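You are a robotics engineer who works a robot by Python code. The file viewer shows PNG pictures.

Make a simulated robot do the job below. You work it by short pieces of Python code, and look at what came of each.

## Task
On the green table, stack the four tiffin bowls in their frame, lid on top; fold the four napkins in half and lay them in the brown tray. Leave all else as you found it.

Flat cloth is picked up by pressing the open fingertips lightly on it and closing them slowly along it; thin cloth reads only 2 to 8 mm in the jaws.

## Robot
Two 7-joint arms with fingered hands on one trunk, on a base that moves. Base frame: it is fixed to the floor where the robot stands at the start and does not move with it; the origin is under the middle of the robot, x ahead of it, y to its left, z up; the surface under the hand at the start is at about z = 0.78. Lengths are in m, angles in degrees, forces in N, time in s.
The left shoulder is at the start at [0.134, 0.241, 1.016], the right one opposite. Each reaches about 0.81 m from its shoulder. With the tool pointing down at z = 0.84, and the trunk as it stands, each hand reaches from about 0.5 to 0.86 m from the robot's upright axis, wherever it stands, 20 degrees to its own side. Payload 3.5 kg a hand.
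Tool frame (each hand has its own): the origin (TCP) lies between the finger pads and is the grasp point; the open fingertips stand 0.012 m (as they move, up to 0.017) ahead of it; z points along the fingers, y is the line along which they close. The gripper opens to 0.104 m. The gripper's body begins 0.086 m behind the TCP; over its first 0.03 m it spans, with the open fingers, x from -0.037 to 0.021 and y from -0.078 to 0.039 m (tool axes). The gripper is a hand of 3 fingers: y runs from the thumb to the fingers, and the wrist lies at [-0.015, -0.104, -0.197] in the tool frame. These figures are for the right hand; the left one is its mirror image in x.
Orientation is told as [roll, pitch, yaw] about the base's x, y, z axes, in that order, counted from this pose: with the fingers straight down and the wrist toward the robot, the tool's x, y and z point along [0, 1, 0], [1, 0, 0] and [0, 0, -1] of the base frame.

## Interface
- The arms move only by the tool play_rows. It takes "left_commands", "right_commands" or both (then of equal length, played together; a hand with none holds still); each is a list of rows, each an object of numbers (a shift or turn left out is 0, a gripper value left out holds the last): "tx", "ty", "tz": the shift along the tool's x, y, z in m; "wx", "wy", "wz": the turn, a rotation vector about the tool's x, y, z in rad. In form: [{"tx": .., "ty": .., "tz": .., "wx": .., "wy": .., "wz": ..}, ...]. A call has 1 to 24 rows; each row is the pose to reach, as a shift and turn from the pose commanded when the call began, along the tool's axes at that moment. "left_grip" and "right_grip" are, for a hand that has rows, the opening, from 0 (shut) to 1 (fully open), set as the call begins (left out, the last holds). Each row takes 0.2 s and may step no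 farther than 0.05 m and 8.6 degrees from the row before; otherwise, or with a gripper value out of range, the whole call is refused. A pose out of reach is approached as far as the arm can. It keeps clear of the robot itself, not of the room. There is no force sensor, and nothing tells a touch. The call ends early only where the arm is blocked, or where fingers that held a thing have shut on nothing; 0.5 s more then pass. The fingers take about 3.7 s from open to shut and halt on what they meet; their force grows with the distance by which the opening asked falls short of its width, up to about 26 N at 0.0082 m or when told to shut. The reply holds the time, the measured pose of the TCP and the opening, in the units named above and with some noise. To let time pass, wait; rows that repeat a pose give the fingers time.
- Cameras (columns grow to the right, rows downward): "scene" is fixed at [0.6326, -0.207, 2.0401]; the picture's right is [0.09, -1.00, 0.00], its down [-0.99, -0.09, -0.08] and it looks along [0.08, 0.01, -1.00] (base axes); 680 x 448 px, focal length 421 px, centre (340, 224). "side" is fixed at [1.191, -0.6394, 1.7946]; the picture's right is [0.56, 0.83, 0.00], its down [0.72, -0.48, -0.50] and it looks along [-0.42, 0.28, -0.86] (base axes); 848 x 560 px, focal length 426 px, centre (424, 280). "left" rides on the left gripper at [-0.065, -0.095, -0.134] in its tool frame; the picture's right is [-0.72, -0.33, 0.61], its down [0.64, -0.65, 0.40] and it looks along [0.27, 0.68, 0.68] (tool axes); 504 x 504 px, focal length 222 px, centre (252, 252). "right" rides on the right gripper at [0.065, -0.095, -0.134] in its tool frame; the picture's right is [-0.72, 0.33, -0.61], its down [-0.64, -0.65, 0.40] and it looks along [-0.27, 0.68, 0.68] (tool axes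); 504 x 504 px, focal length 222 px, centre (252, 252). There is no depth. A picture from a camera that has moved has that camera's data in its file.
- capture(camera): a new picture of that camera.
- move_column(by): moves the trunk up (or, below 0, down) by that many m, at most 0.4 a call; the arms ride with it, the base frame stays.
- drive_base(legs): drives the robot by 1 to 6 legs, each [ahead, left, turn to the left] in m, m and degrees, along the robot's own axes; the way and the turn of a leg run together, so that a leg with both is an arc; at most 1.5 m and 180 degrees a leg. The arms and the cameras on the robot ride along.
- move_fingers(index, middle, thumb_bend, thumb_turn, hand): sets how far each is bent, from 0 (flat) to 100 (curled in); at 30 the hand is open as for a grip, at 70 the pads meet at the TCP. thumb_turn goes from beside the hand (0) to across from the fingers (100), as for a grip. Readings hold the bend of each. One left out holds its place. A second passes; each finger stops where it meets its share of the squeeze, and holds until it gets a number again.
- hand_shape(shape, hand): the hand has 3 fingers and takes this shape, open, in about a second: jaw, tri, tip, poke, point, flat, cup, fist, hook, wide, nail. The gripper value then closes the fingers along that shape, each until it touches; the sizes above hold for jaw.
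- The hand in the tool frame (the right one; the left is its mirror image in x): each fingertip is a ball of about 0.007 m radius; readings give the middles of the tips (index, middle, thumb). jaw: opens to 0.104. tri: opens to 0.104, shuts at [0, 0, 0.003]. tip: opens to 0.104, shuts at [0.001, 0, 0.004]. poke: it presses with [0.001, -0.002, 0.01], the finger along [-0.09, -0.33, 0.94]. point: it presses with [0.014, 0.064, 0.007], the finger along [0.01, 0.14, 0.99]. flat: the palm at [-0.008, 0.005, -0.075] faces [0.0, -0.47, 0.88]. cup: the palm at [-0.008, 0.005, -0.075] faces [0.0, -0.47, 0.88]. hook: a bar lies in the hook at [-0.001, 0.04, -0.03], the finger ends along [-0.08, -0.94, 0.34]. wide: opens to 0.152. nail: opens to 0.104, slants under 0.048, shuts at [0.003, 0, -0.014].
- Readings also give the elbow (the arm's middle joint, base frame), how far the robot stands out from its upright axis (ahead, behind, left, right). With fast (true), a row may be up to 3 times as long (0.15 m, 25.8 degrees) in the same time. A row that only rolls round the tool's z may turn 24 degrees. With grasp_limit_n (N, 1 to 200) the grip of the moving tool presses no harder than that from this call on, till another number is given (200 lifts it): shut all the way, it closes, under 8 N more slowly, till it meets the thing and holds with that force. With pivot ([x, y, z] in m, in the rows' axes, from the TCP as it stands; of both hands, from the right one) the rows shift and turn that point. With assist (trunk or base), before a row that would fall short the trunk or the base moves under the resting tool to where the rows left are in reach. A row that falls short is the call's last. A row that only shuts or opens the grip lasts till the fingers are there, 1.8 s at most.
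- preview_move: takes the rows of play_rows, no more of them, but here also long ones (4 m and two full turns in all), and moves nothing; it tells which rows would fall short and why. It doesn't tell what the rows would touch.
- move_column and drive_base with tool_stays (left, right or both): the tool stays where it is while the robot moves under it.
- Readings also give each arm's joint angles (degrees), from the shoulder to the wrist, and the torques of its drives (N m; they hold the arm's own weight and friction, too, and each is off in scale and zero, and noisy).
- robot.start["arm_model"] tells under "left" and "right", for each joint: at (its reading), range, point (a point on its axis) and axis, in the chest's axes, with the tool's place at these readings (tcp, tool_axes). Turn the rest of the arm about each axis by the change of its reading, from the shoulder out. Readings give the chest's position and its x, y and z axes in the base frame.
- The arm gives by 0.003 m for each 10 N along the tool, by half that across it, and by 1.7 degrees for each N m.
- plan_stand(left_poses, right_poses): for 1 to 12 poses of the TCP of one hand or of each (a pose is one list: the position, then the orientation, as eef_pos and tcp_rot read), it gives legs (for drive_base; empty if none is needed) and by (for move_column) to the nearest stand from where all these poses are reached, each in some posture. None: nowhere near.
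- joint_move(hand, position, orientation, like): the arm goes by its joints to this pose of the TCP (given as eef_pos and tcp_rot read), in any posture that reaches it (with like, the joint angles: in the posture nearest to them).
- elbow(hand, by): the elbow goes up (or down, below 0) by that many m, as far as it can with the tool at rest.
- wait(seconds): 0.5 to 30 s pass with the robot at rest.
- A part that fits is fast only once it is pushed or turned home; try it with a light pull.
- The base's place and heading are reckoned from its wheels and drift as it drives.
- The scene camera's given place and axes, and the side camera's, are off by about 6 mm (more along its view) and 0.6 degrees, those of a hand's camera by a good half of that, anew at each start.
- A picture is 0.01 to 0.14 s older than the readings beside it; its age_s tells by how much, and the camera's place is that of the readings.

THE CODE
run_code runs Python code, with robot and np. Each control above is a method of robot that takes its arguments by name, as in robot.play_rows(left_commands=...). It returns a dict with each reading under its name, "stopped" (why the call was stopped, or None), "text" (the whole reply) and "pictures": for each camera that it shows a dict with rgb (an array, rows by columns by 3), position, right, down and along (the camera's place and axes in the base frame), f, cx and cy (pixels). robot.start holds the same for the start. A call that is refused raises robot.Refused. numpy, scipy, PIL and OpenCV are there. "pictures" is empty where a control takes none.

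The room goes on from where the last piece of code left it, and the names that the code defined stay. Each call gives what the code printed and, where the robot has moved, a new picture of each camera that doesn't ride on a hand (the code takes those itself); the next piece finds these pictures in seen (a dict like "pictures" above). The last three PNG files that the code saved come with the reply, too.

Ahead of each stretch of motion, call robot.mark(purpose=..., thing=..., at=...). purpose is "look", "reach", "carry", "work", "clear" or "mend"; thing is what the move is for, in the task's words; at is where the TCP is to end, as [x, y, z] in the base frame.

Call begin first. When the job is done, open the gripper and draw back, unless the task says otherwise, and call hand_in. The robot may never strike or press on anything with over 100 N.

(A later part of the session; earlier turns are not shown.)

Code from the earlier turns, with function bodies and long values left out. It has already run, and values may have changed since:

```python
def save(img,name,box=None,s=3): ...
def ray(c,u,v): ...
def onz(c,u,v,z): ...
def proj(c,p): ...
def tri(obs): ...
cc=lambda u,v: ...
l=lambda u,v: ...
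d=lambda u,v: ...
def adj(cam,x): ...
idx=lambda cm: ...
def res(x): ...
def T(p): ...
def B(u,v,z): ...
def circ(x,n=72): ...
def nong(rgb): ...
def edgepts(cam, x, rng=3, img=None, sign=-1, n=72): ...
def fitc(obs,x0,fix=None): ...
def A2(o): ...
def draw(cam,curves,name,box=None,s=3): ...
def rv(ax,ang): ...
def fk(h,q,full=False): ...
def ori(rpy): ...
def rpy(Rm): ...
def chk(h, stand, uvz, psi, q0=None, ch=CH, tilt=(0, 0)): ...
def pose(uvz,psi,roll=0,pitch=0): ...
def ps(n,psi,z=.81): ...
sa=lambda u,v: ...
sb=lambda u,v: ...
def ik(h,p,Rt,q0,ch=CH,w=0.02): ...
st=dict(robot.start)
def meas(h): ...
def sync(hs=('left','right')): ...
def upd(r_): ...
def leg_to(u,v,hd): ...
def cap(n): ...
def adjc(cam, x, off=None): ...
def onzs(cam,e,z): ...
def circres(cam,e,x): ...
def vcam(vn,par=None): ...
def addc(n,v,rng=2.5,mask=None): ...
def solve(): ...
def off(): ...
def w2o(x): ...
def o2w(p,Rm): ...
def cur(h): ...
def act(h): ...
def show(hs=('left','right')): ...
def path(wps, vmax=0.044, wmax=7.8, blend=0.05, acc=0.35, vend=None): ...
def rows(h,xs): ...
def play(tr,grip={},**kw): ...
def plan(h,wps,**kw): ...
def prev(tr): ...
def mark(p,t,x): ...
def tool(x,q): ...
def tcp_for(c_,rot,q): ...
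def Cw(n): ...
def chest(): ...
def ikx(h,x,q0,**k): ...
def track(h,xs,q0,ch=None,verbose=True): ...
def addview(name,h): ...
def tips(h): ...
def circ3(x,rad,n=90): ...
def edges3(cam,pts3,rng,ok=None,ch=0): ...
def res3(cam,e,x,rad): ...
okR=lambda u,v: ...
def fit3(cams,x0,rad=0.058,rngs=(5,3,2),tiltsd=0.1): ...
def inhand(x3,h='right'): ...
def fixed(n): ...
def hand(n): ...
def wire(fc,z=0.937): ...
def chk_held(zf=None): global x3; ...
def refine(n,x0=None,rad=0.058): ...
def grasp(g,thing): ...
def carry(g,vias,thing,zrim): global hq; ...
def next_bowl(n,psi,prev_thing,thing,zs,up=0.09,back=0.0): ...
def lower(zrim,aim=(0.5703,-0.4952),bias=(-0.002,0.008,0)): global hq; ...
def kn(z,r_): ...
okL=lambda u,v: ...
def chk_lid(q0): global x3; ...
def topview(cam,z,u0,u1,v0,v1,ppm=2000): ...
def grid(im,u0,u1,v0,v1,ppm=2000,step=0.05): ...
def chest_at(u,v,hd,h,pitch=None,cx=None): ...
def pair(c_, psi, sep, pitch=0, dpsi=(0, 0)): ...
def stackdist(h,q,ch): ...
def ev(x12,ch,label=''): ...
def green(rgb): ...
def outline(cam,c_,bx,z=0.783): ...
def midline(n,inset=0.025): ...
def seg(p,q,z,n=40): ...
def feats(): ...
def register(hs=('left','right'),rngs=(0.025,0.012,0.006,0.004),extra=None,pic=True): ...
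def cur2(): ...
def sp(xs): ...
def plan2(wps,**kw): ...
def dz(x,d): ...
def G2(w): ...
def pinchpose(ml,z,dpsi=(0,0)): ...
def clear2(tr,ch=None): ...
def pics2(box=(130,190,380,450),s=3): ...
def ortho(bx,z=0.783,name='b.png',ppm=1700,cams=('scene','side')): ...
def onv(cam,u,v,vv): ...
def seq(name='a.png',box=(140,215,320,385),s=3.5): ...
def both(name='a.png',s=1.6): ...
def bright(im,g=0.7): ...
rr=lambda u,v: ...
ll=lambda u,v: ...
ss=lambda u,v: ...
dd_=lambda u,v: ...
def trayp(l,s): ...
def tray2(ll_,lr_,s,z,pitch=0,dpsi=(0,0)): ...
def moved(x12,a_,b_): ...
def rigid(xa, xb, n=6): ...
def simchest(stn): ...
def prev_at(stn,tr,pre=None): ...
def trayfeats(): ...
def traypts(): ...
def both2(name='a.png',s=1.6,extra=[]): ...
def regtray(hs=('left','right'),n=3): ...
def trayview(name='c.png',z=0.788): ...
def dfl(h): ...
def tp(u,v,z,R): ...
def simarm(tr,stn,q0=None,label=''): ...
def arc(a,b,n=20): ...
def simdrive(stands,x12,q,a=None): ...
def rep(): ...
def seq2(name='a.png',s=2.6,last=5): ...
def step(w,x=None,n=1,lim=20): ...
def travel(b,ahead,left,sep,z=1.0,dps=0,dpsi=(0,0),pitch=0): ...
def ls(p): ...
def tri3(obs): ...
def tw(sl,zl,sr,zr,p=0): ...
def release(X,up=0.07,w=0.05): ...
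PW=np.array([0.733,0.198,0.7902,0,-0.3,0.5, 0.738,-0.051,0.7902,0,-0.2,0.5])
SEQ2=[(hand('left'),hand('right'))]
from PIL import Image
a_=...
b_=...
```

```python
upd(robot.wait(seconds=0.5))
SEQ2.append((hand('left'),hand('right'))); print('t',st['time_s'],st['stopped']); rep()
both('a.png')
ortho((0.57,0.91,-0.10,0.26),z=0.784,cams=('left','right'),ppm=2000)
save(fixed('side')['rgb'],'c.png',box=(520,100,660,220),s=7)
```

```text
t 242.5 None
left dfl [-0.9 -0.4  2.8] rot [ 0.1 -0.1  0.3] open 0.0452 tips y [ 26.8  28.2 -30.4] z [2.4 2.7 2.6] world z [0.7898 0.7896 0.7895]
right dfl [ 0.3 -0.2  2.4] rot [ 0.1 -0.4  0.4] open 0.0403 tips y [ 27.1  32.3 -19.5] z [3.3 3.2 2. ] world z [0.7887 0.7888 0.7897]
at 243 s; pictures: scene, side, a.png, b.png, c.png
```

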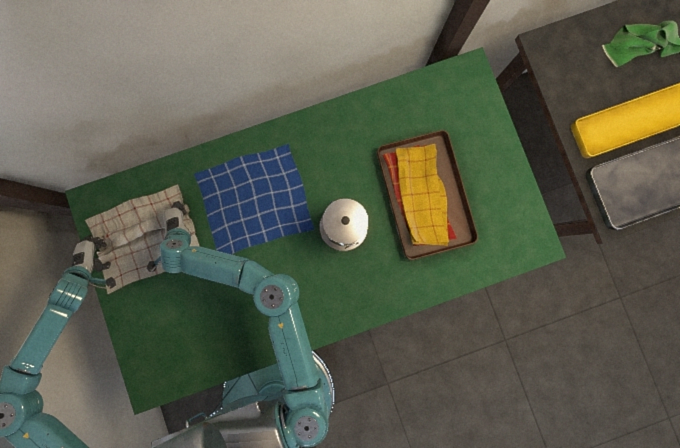

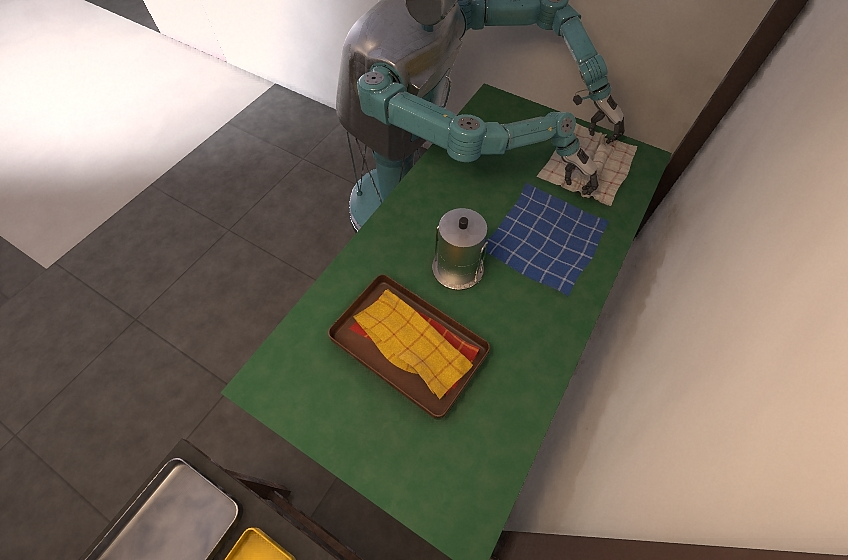

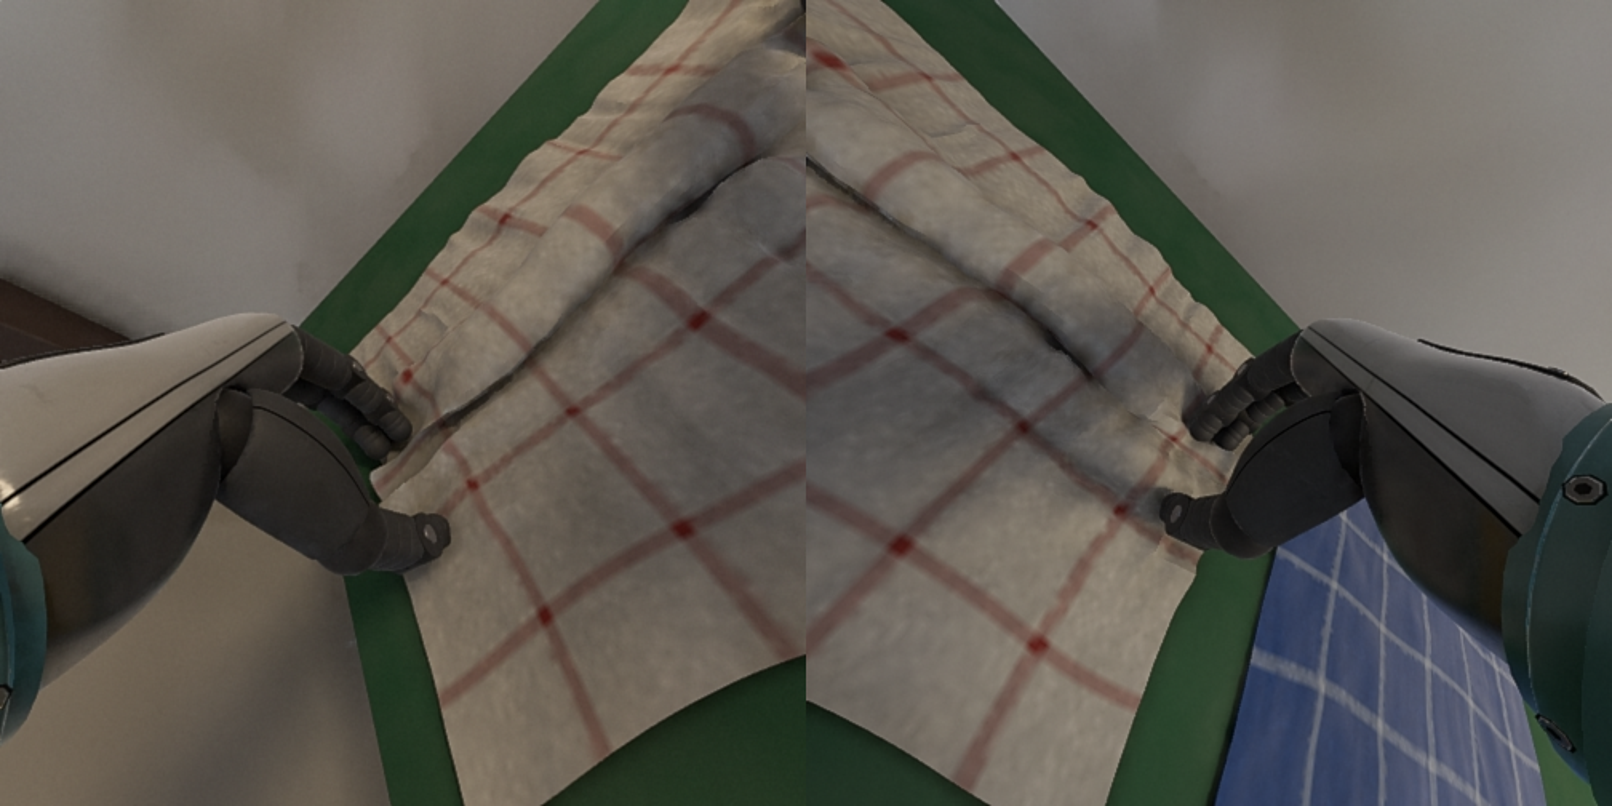

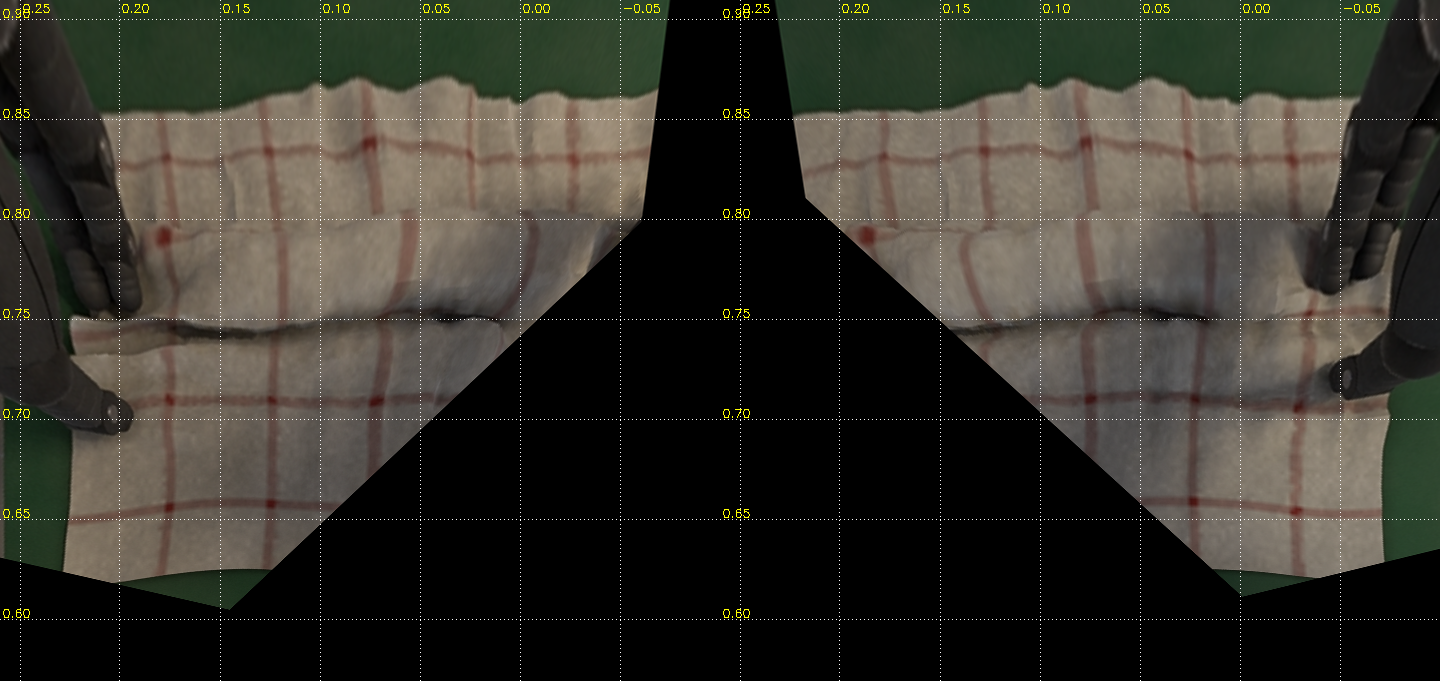

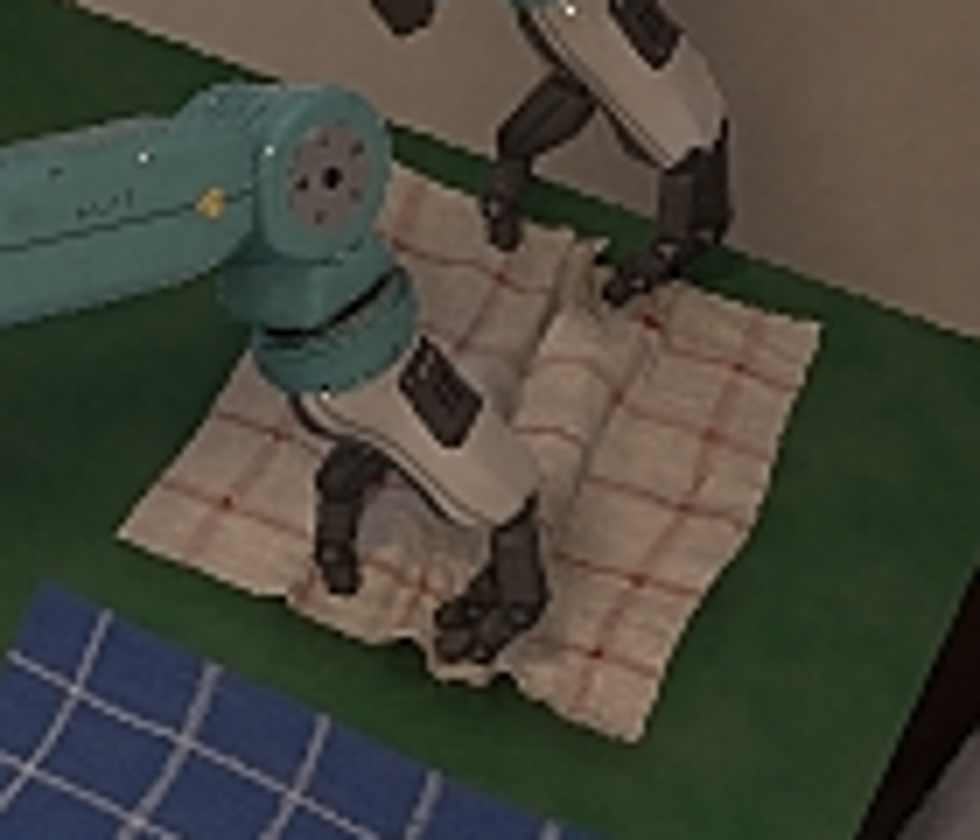

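```python
X=cur2(); W=[]
th={h:np.array(st[h+'_fingertips'])[2] for h in ('left','right')}
tw_={h:tool(cur(h),th[h]) for h in ('left','right')}
print(tw_)
def thumbpose(du,z,p):
    o=[]
    for h in ('left','right'):
        R=[0,p,0.5]; o+=list(tcp_for(np.array([tw_[h][0]+du,tw_[h][1],z]),R,th[h])[:3])+R
    return np.array(o)
W=[thumbpose(0,0.7872,-12),thumbpose(-0.05,0.7872,-12)]
tr=plan2(W,vmax=0.008,wmax=4,blend=0.002)
simarm(tr,None); print(len(tr))
mark('mend','white napkin',W[-1][:3])
play(sp(tr),grip={'left':0.042/0.104,'right':0.042/0.152})
print('t',st['time_s'],st['stopped']); rep()
both('a.png')
ortho((0.53,0.89,-0.10,0.26),z=0.784,cams=('left','right'),ppm=2000)
```

```text
{'left': array([0.7026, 0.1979, 0.7866]), 'right': array([ 0.7185, -0.0511,  0.7873])}
 left q [ 111.   47. -103.  107.   40.  -60.   78.] err 0.0 marg [ 58.  59.  44.  37. 101.  55.  94.] stack 0.519 elbow [0.403 0.413 1.023] vmax 0.413
 right q [ 111.   19. -103.   95.   41.  -71.   90.] err 0.0 marg [ 59.  34.  44.  49. 104.  44.  82.] stack 0.081 elbow [ 0.468 -0.342  1.025] vmax -0.301
12
t 245.6 None
left dfl [ 0.6 -0.   2.8] rot [  0.1 -12.    0.7] open 0.0422 tips y [ 27.8  27.3 -29.1] z [4.1 4.  3. ] world z [0.8007 0.8007 0.7899]
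right dfl [ 2.2 -0.2  6. ] rot [  0.2 -12.2   0.4] open 0.0437 tips y [ 27.1  28.5 -29.7] z [3.3 3.4 2.8] world z [0.8017 0.8019 0.7902]
at 246 s; pictures: scene, side, a.png, b.png
```

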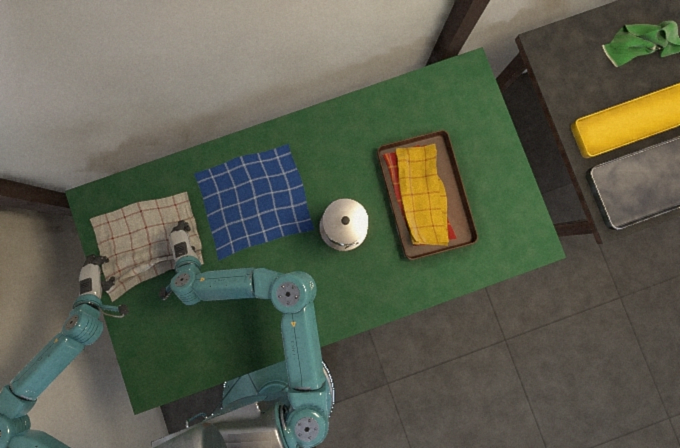

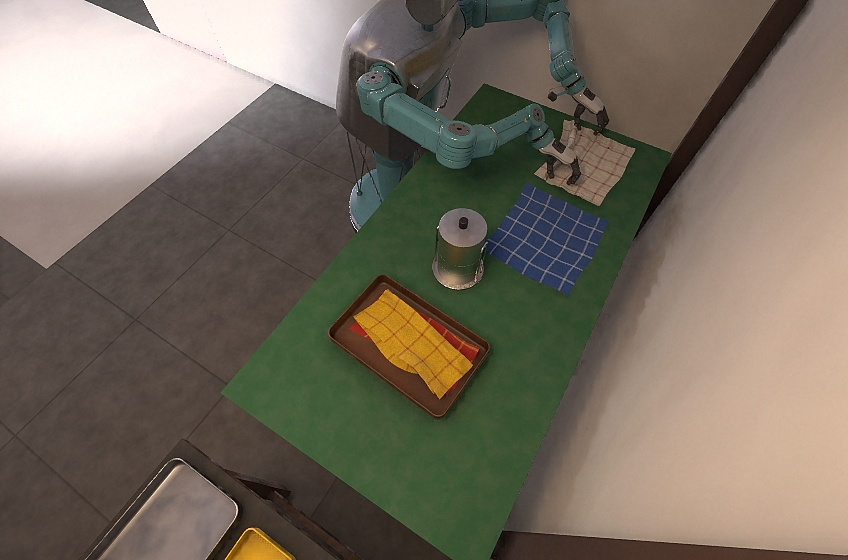

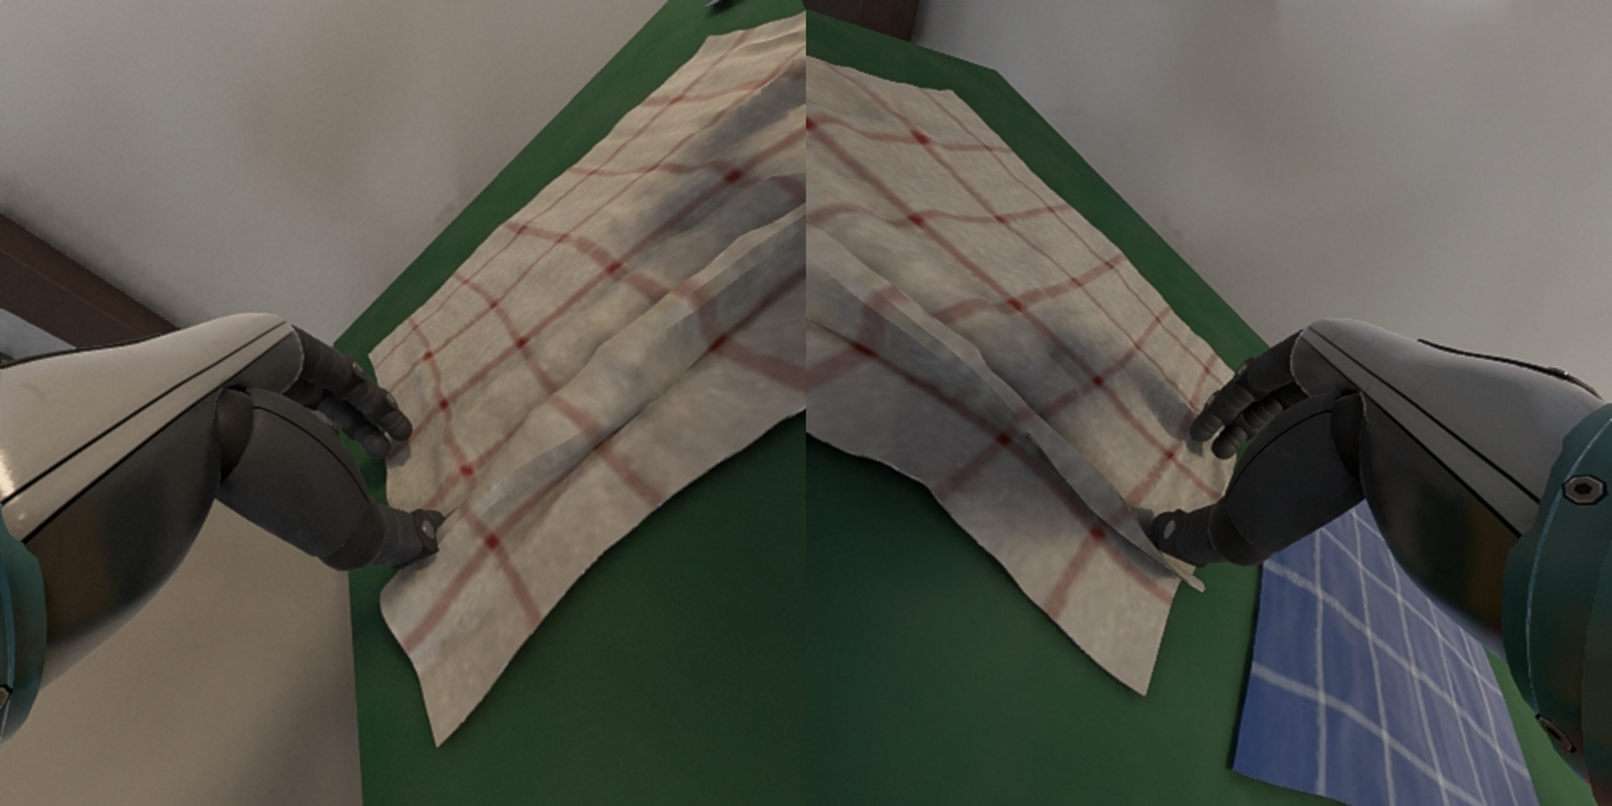

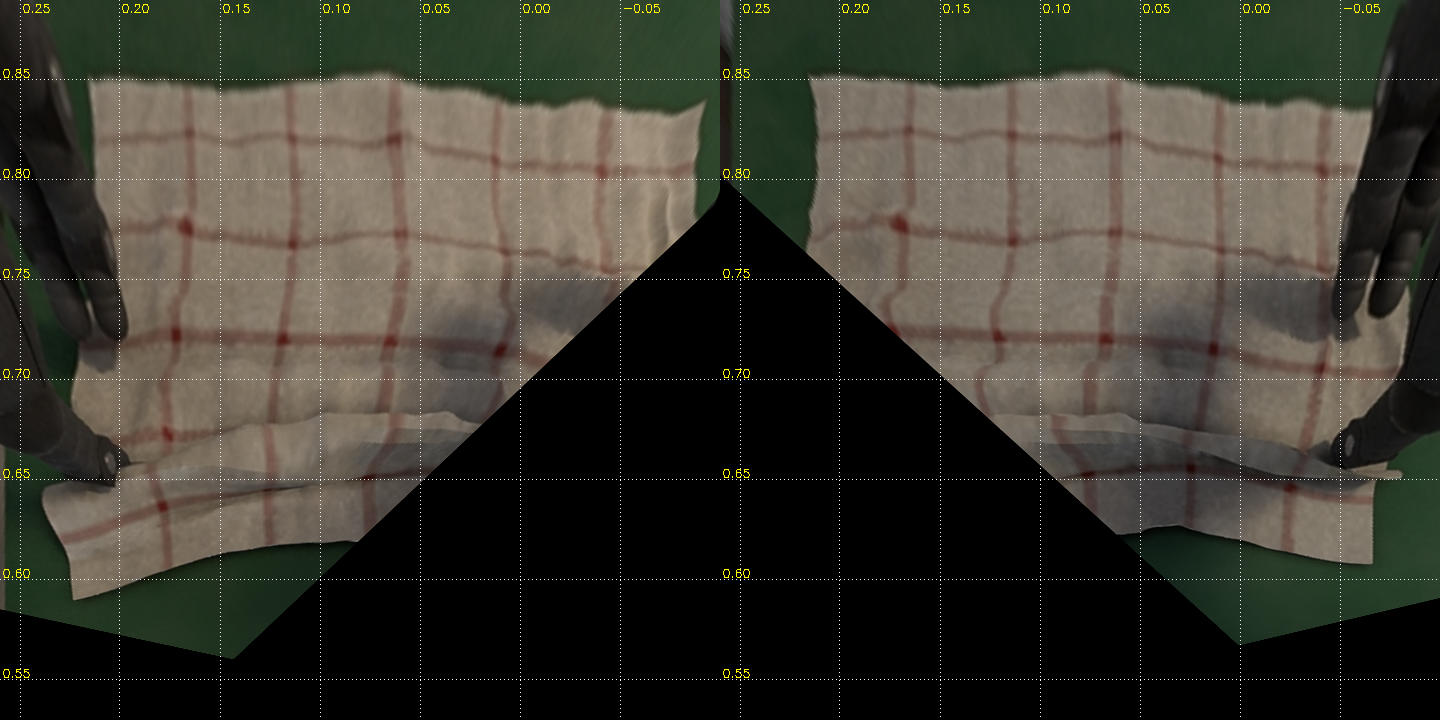

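```python
PW=np.array([0.718,0.192,0.7902,0,-0.3,-1.5, 0.7025,-0.053,0.7902,0,-0.3,-2.5])
mark('reach','white napkin',PW[:3])
X=cur2()
W=[dz(X,0.016),dz(PW,0.016),dz(PW,0.008)]
tr=plan2(W,vmax=0.012,wmax=5,blend=0.006)
play(sp(tr),grip={'left':0.037/0.104,'right':0.037/0.152})
print('t',st['time_s'],st['stopped']); rep()
ortho((0.56,0.87,-0.10,0.26),z=0.784,cams=('left','right'),ppm=2000)
both('a.png')
```

```text
t 247.6 None
left dfl [-0.5  0.6  0.4] rot [-0.1 -0.3 -1.5] open 0.0357 tips y [ 24.9  26.4 -27.4] z [4.4 4.3 3. ] world z [0.7943 0.7944 0.7955]
right dfl [-0.1  0.3  0. ] rot [ 0.1 -0.2 -2.5] open 0.0369 tips y [ 25.3  26.2 -25.8] z [4.1 3.6 2.6] world z [0.7942 0.7947 0.7955]
at 248 s; pictures: scene, side, b.png, a.png
```

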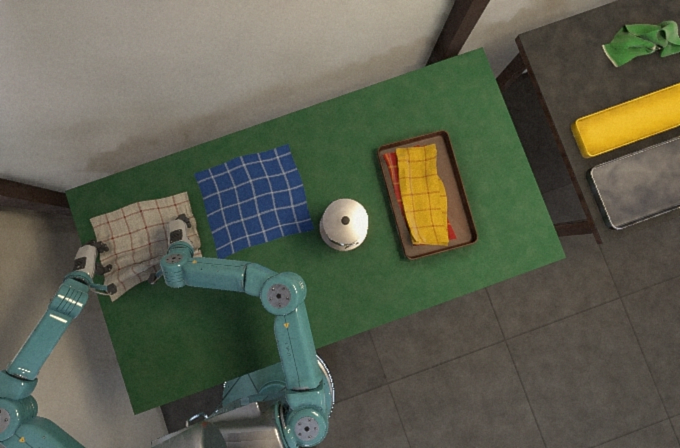

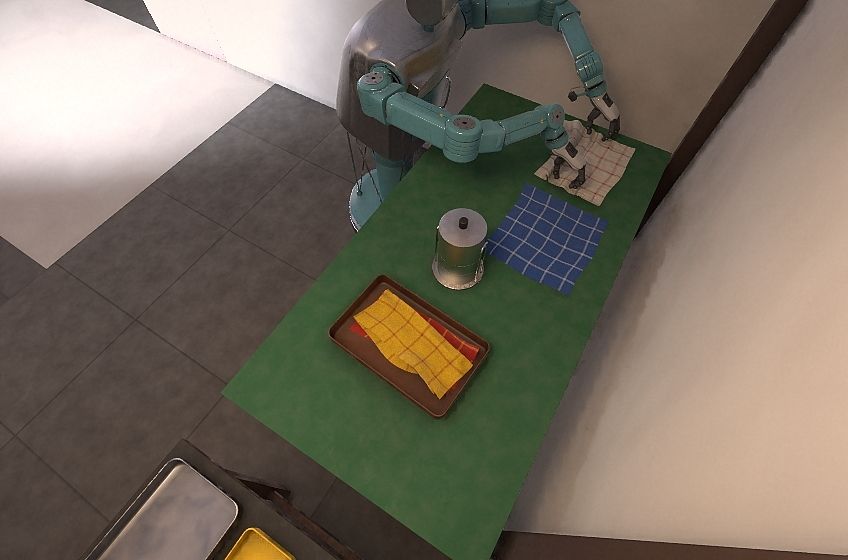

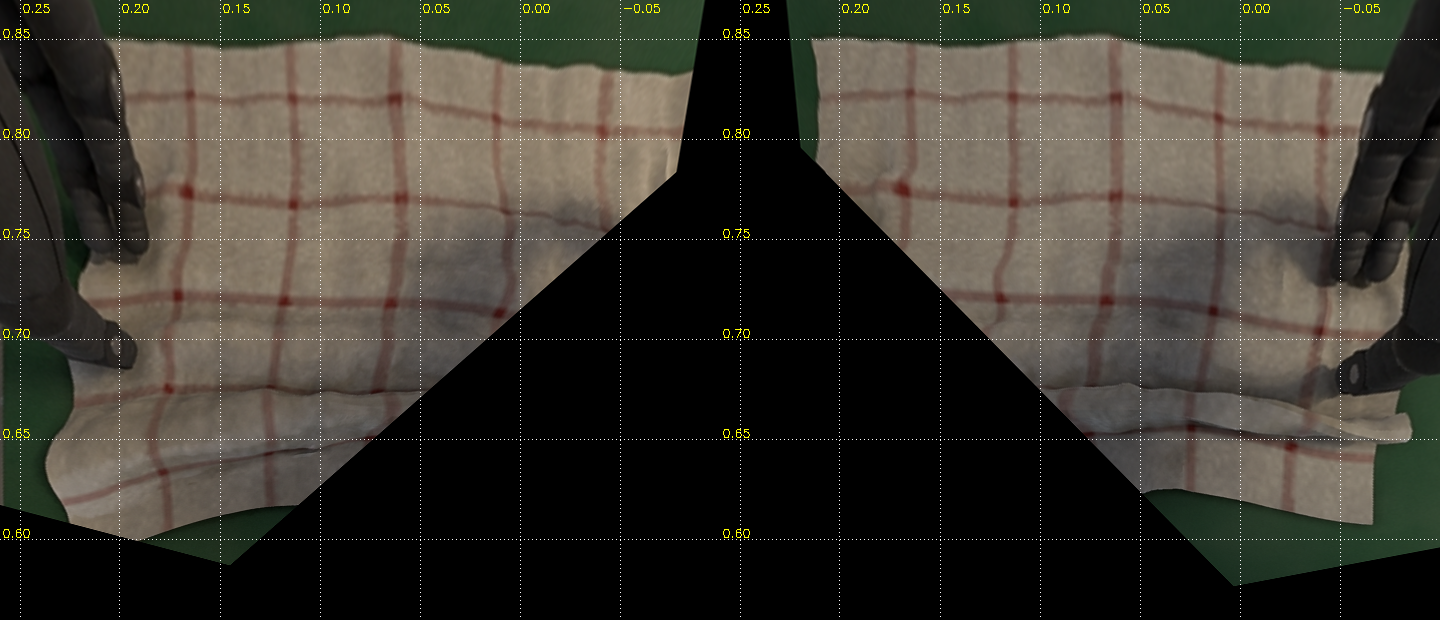

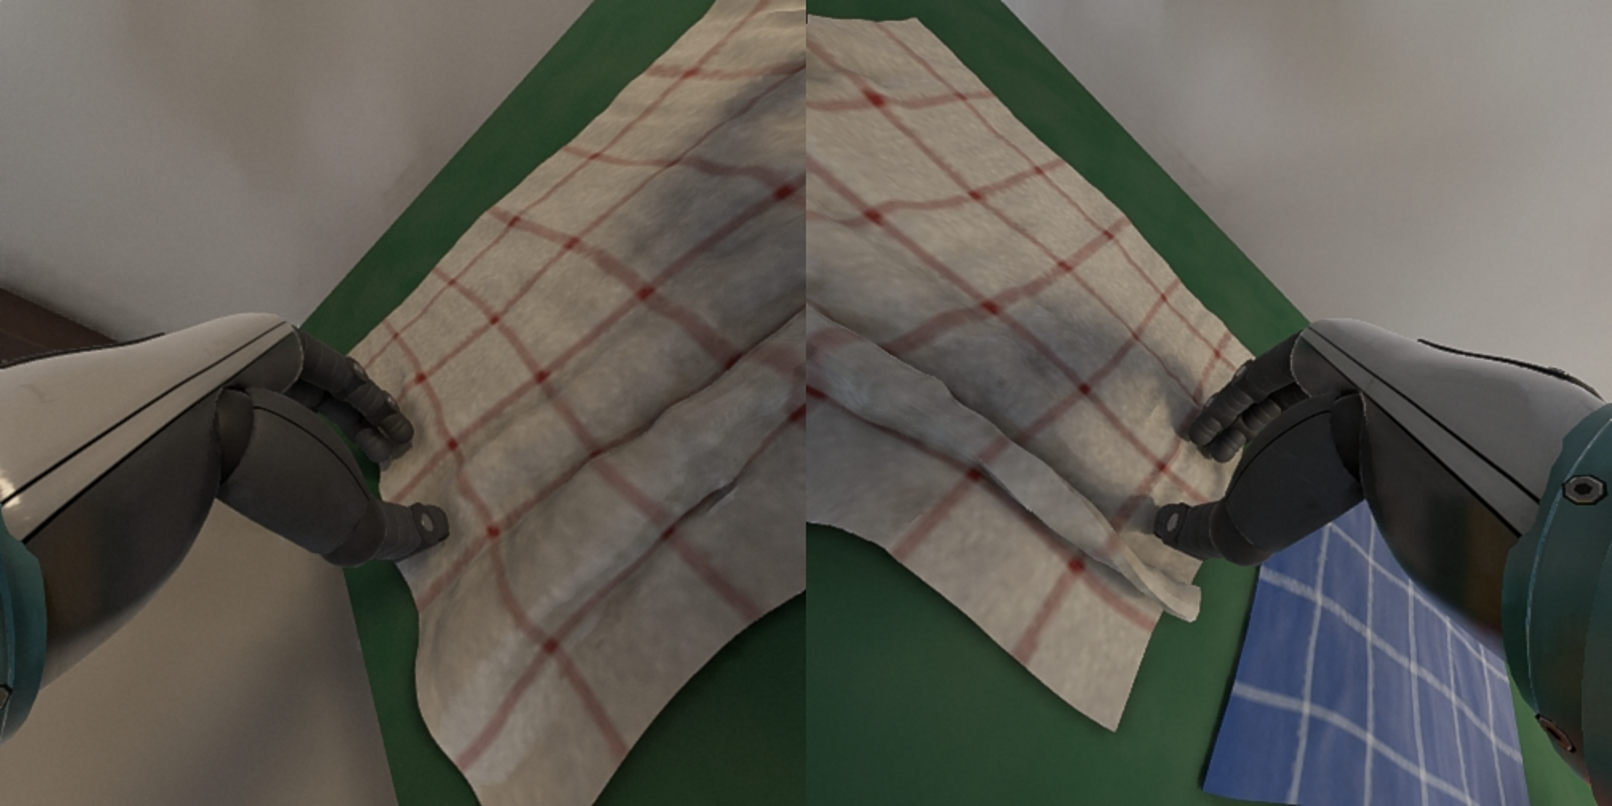

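```python
PW=np.array([0.7185,0.189,0.790,0,-0.8,-1.5, 0.7025,-0.054,0.7898,0,-0.8,-2.5])
play(sp(plan2([PW],vmax=0.005)))
SEQ2=[(hand('left'),hand('right'))]; print('t',st['time_s']); rep()
mark('work','white napkin',PW[:3])
play(sp(np.array([dz(PW,-0.0003)])),grip={'left':0,'right':0},grasp_limit_n=7.5)
SEQ2.append((hand('left'),hand('right'))); print('t',st['time_s'],st['stopped']); rep()
seq2(s=3.2)
ortho((0.56,0.87,-0.10,0.26),z=0.784,cams=('left','right'),ppm=2000)
```

```text
t 249.2
left dfl [-0.1  0.2  2.9] rot [ 0.1 -0.8 -1.6] open 0.0361 tips y [ 24.9  26.4 -27.3] z [4.4 4.3 2.7] world z [0.7888 0.789  0.7898]
right dfl [-0.4  0.1  2.4] rot [ 0.1 -0.7 -2.6] open 0.0384 tips y [ 25.3  26.2 -27.1] z [4.1 3.6 2.8] world z [0.7884 0.7889 0.7891]
t 251.9 None
left dfl [ 0. -1.  4.] rot [-0.  -1.  -1.6] open 0.0 tips y [  2.6   1.  -10.4] z [3.8 3.9 4.3] world z [0.7899 0.7898 0.7892]
right dfl [-0.3  0.6  3.1] rot [ 0.1 -0.9 -2.5] open 0.0008 tips y [ -3.2  -0.5 -15.1] z [2.1 2.9 1.9] world z [0.7905 0.7897 0.7905]
at 252 s; pictures: scene, side, a.png, b.png
```

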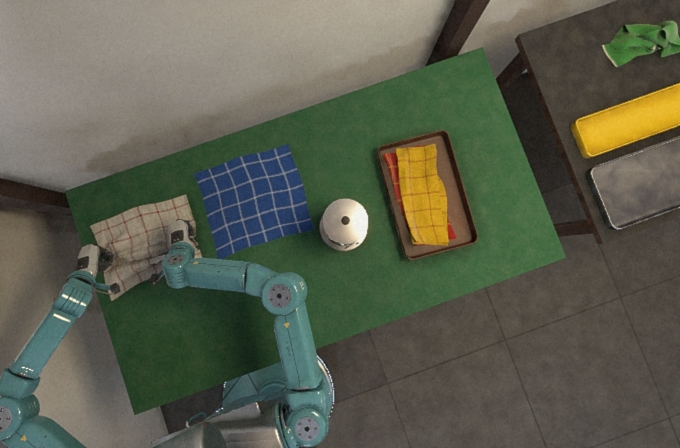

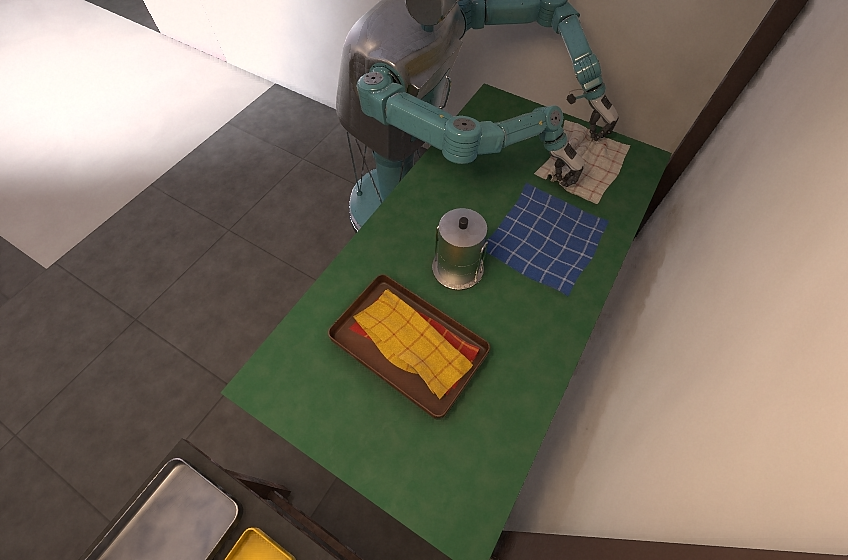

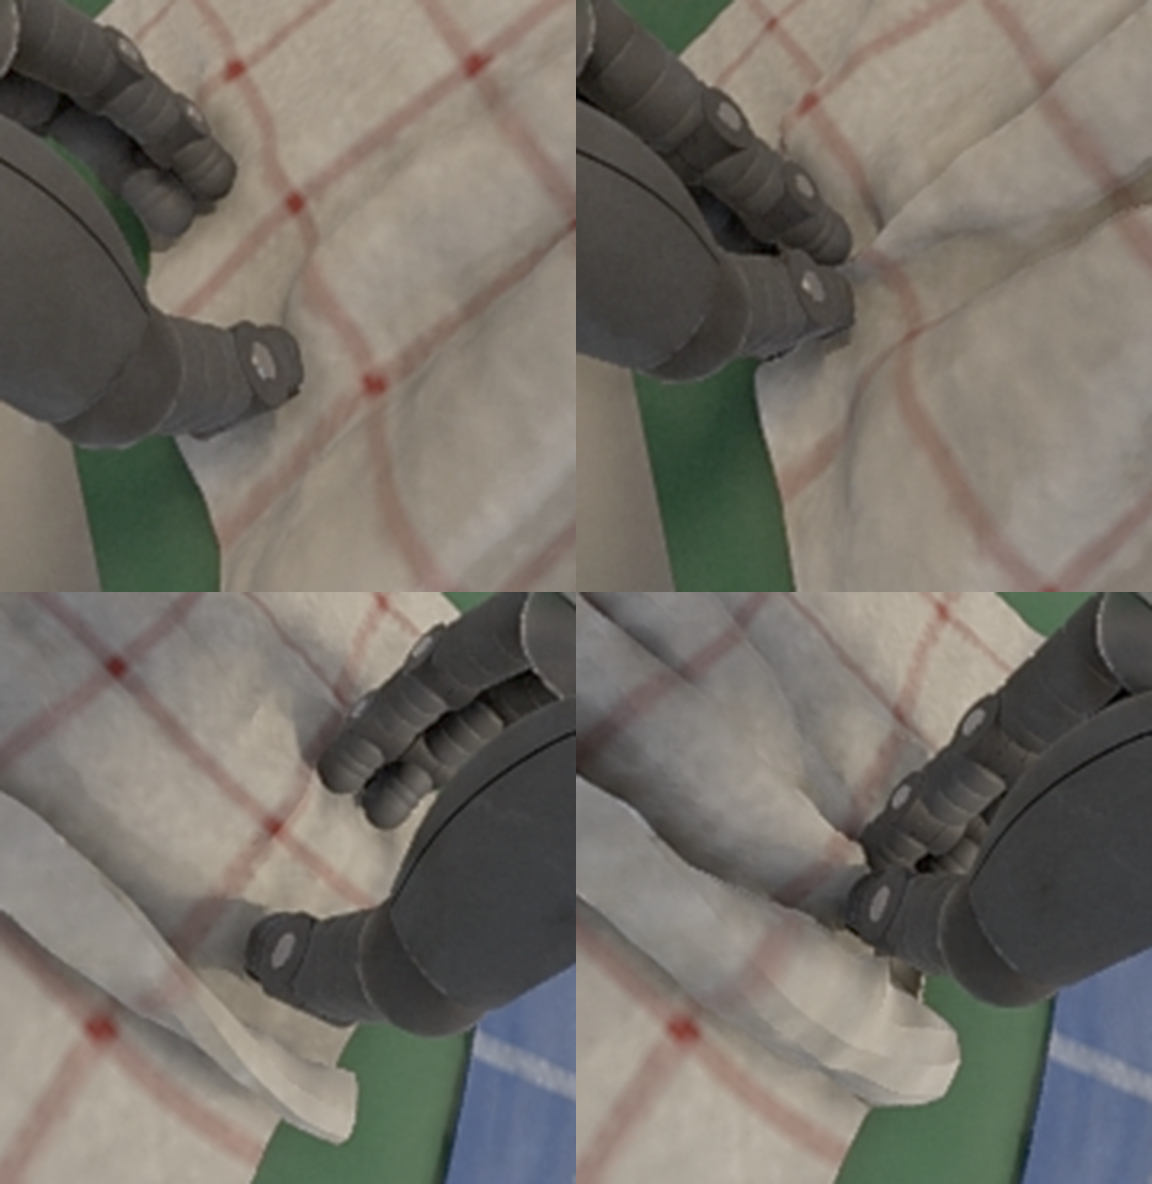

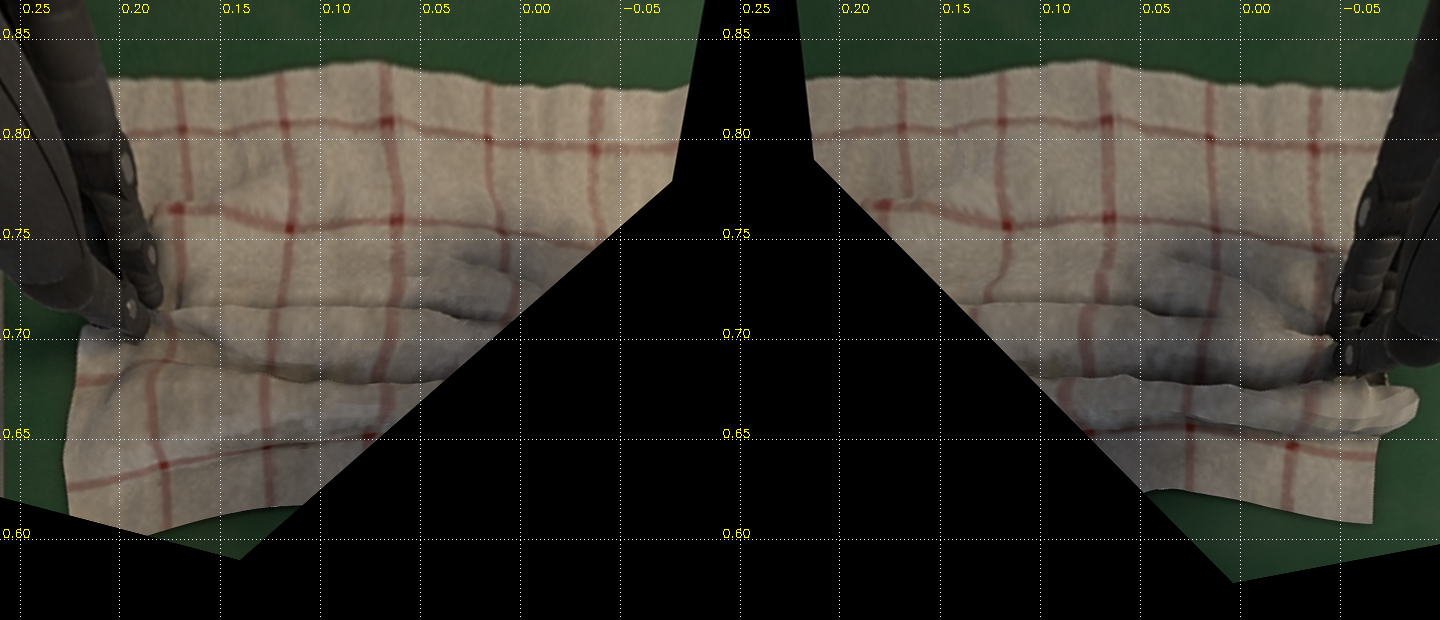

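```python
X=cur2()
mark('carry','white napkin',X[:3]+[0,0,0.035])
tr=np.vstack([[X,X],plan2([dz(X,0.035)],vmax=0.01)])
play(sp(tr),grip={'left':0,'right':0},grasp_limit_n=20)
SEQ2.append((hand('left'),hand('right'))); print('t',st['time_s'],st['stopped']); rep()
seq2(s=3.2,last=2)
both('b.png')
```

```text
t 254.2 None
left dfl [0.2 0.4 0.5] rot [ 0.1 -0.8 -1.6] open 0.0 tips y [ 0.4  1.6 -0.4] z [3.1 3.7 1.6] world z [0.8221 0.8215 0.8236]
right dfl [-0.5  0.   0. ] rot [ 0.  -0.7 -2.5] open 0.0034 tips y [  2.    2.9 -11.6] z [3.7 4.6 1. ] world z [0.8208 0.8199 0.8234]
at 254 s; pictures: scene, side, a.png, b.png
```

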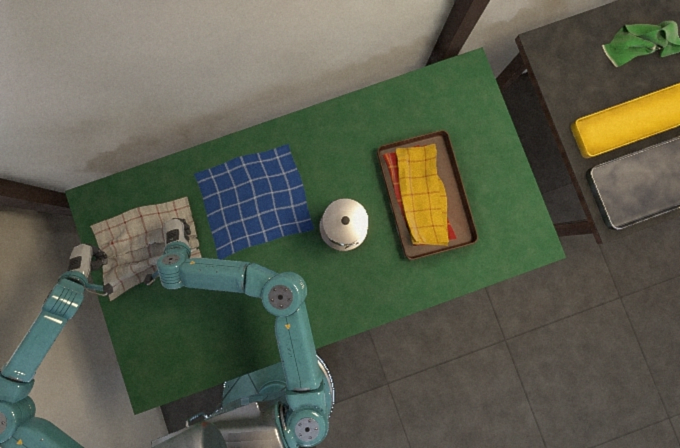

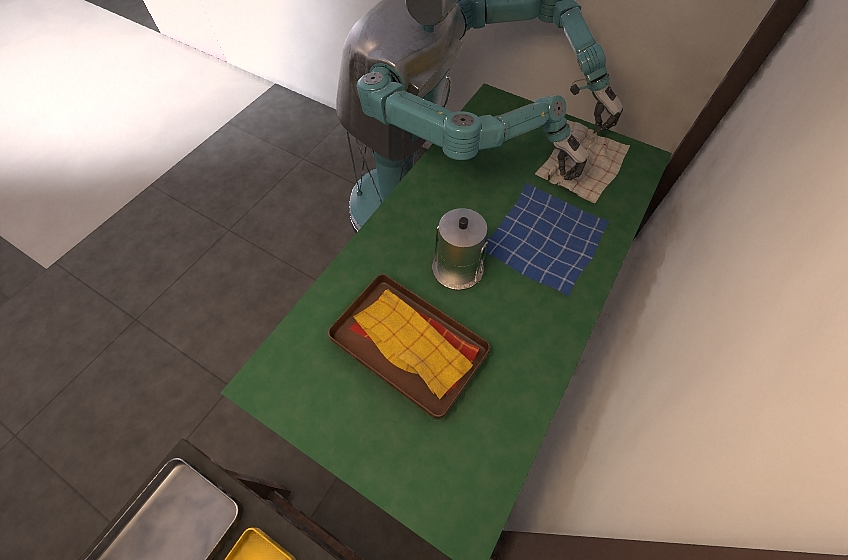

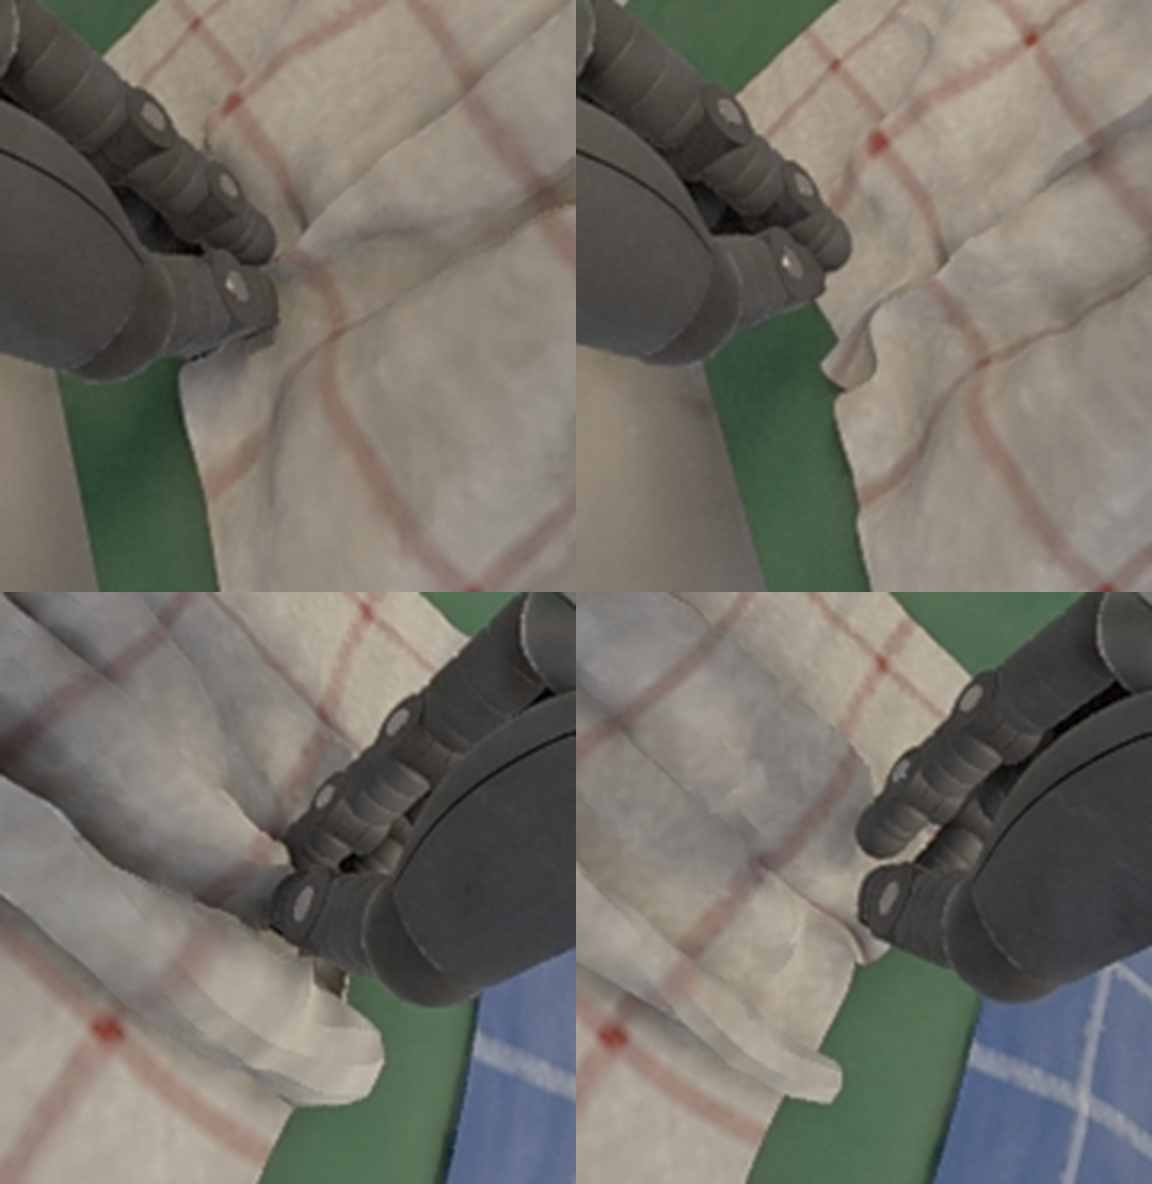

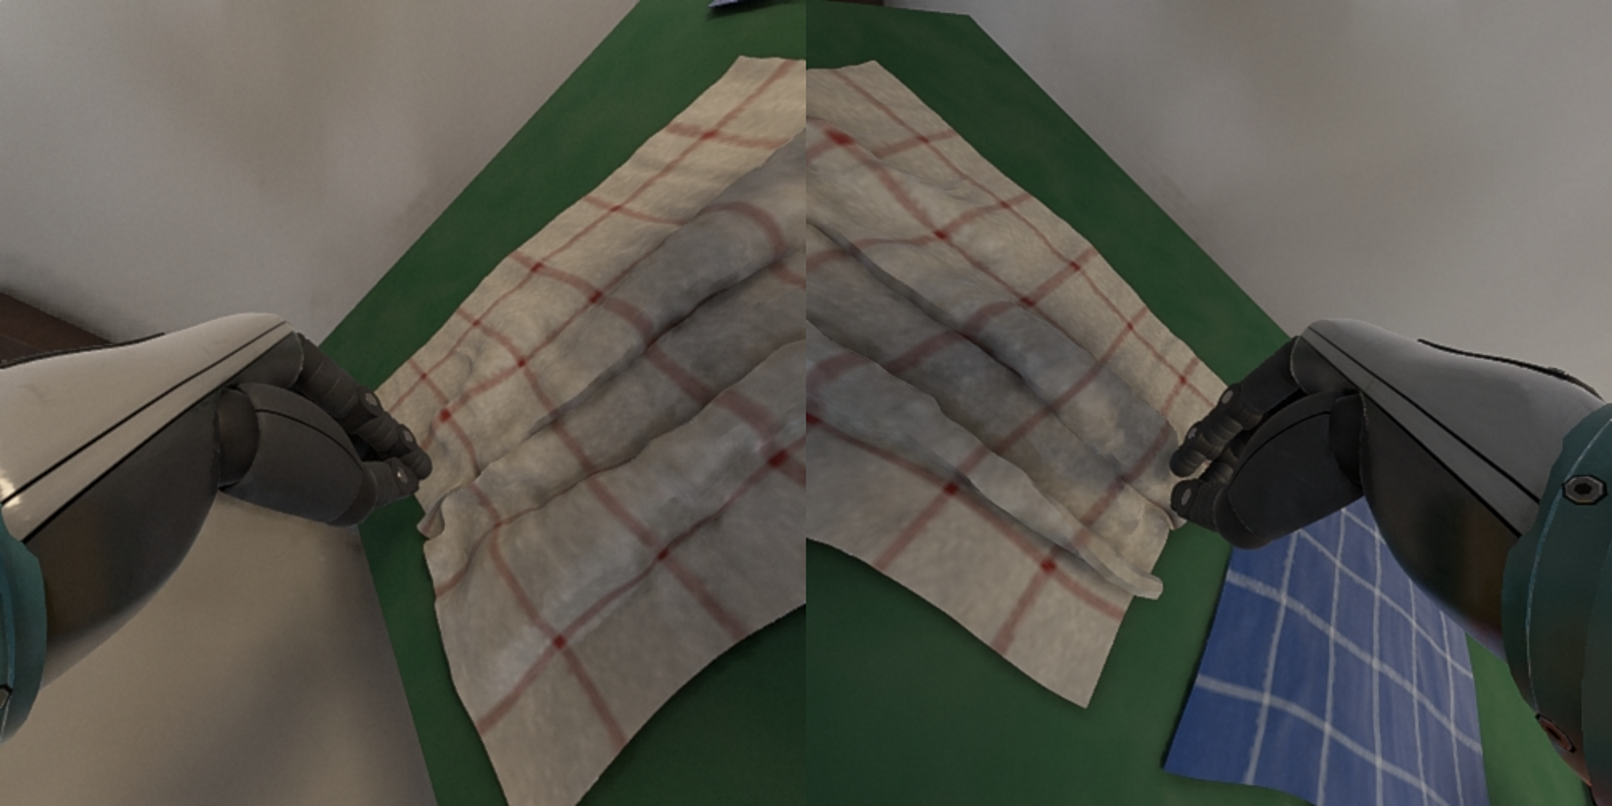

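```python
ortho((0.54,0.87,-0.10,0.26),z=0.784,cams=('left','right','scene'),ppm=1400)
X=cur2()
D0=np.array([0.615,0.198,0.7895,0,-0.5,0, 0.624,-0.042,0.7895,0,-0.5,0])
D1=D0+np.r_[-0.062,0,0,0,0,0,-0.062,0,0,0,0,0]
tr=np.vstack([plan2([dz(D0,0.03),D0],vmax=0.025,blend=0.015,vend=0.004),path([D0,D1],vmax=0.012)])
simarm(tr,None); print(len(tr))
```

```text
left q [ 116.   57. -106.  130.   50.  -72.   82.] err 0.0 marg [51. 61. 41. 14. 98. 43. 90.] stack 0.517 elbow [0.366 0.449 1.034] vmax 0.449
 right q [ 114.   21. -102.  115.   53.  -84.  100.] err 0.0 marg [ 54.  39.  45.  29. 104.  31.  72.] stack 0.081 elbow [ 0.466 -0.35   1.038] vmax -0.324
59
at 254 s; pictures: b.png
```

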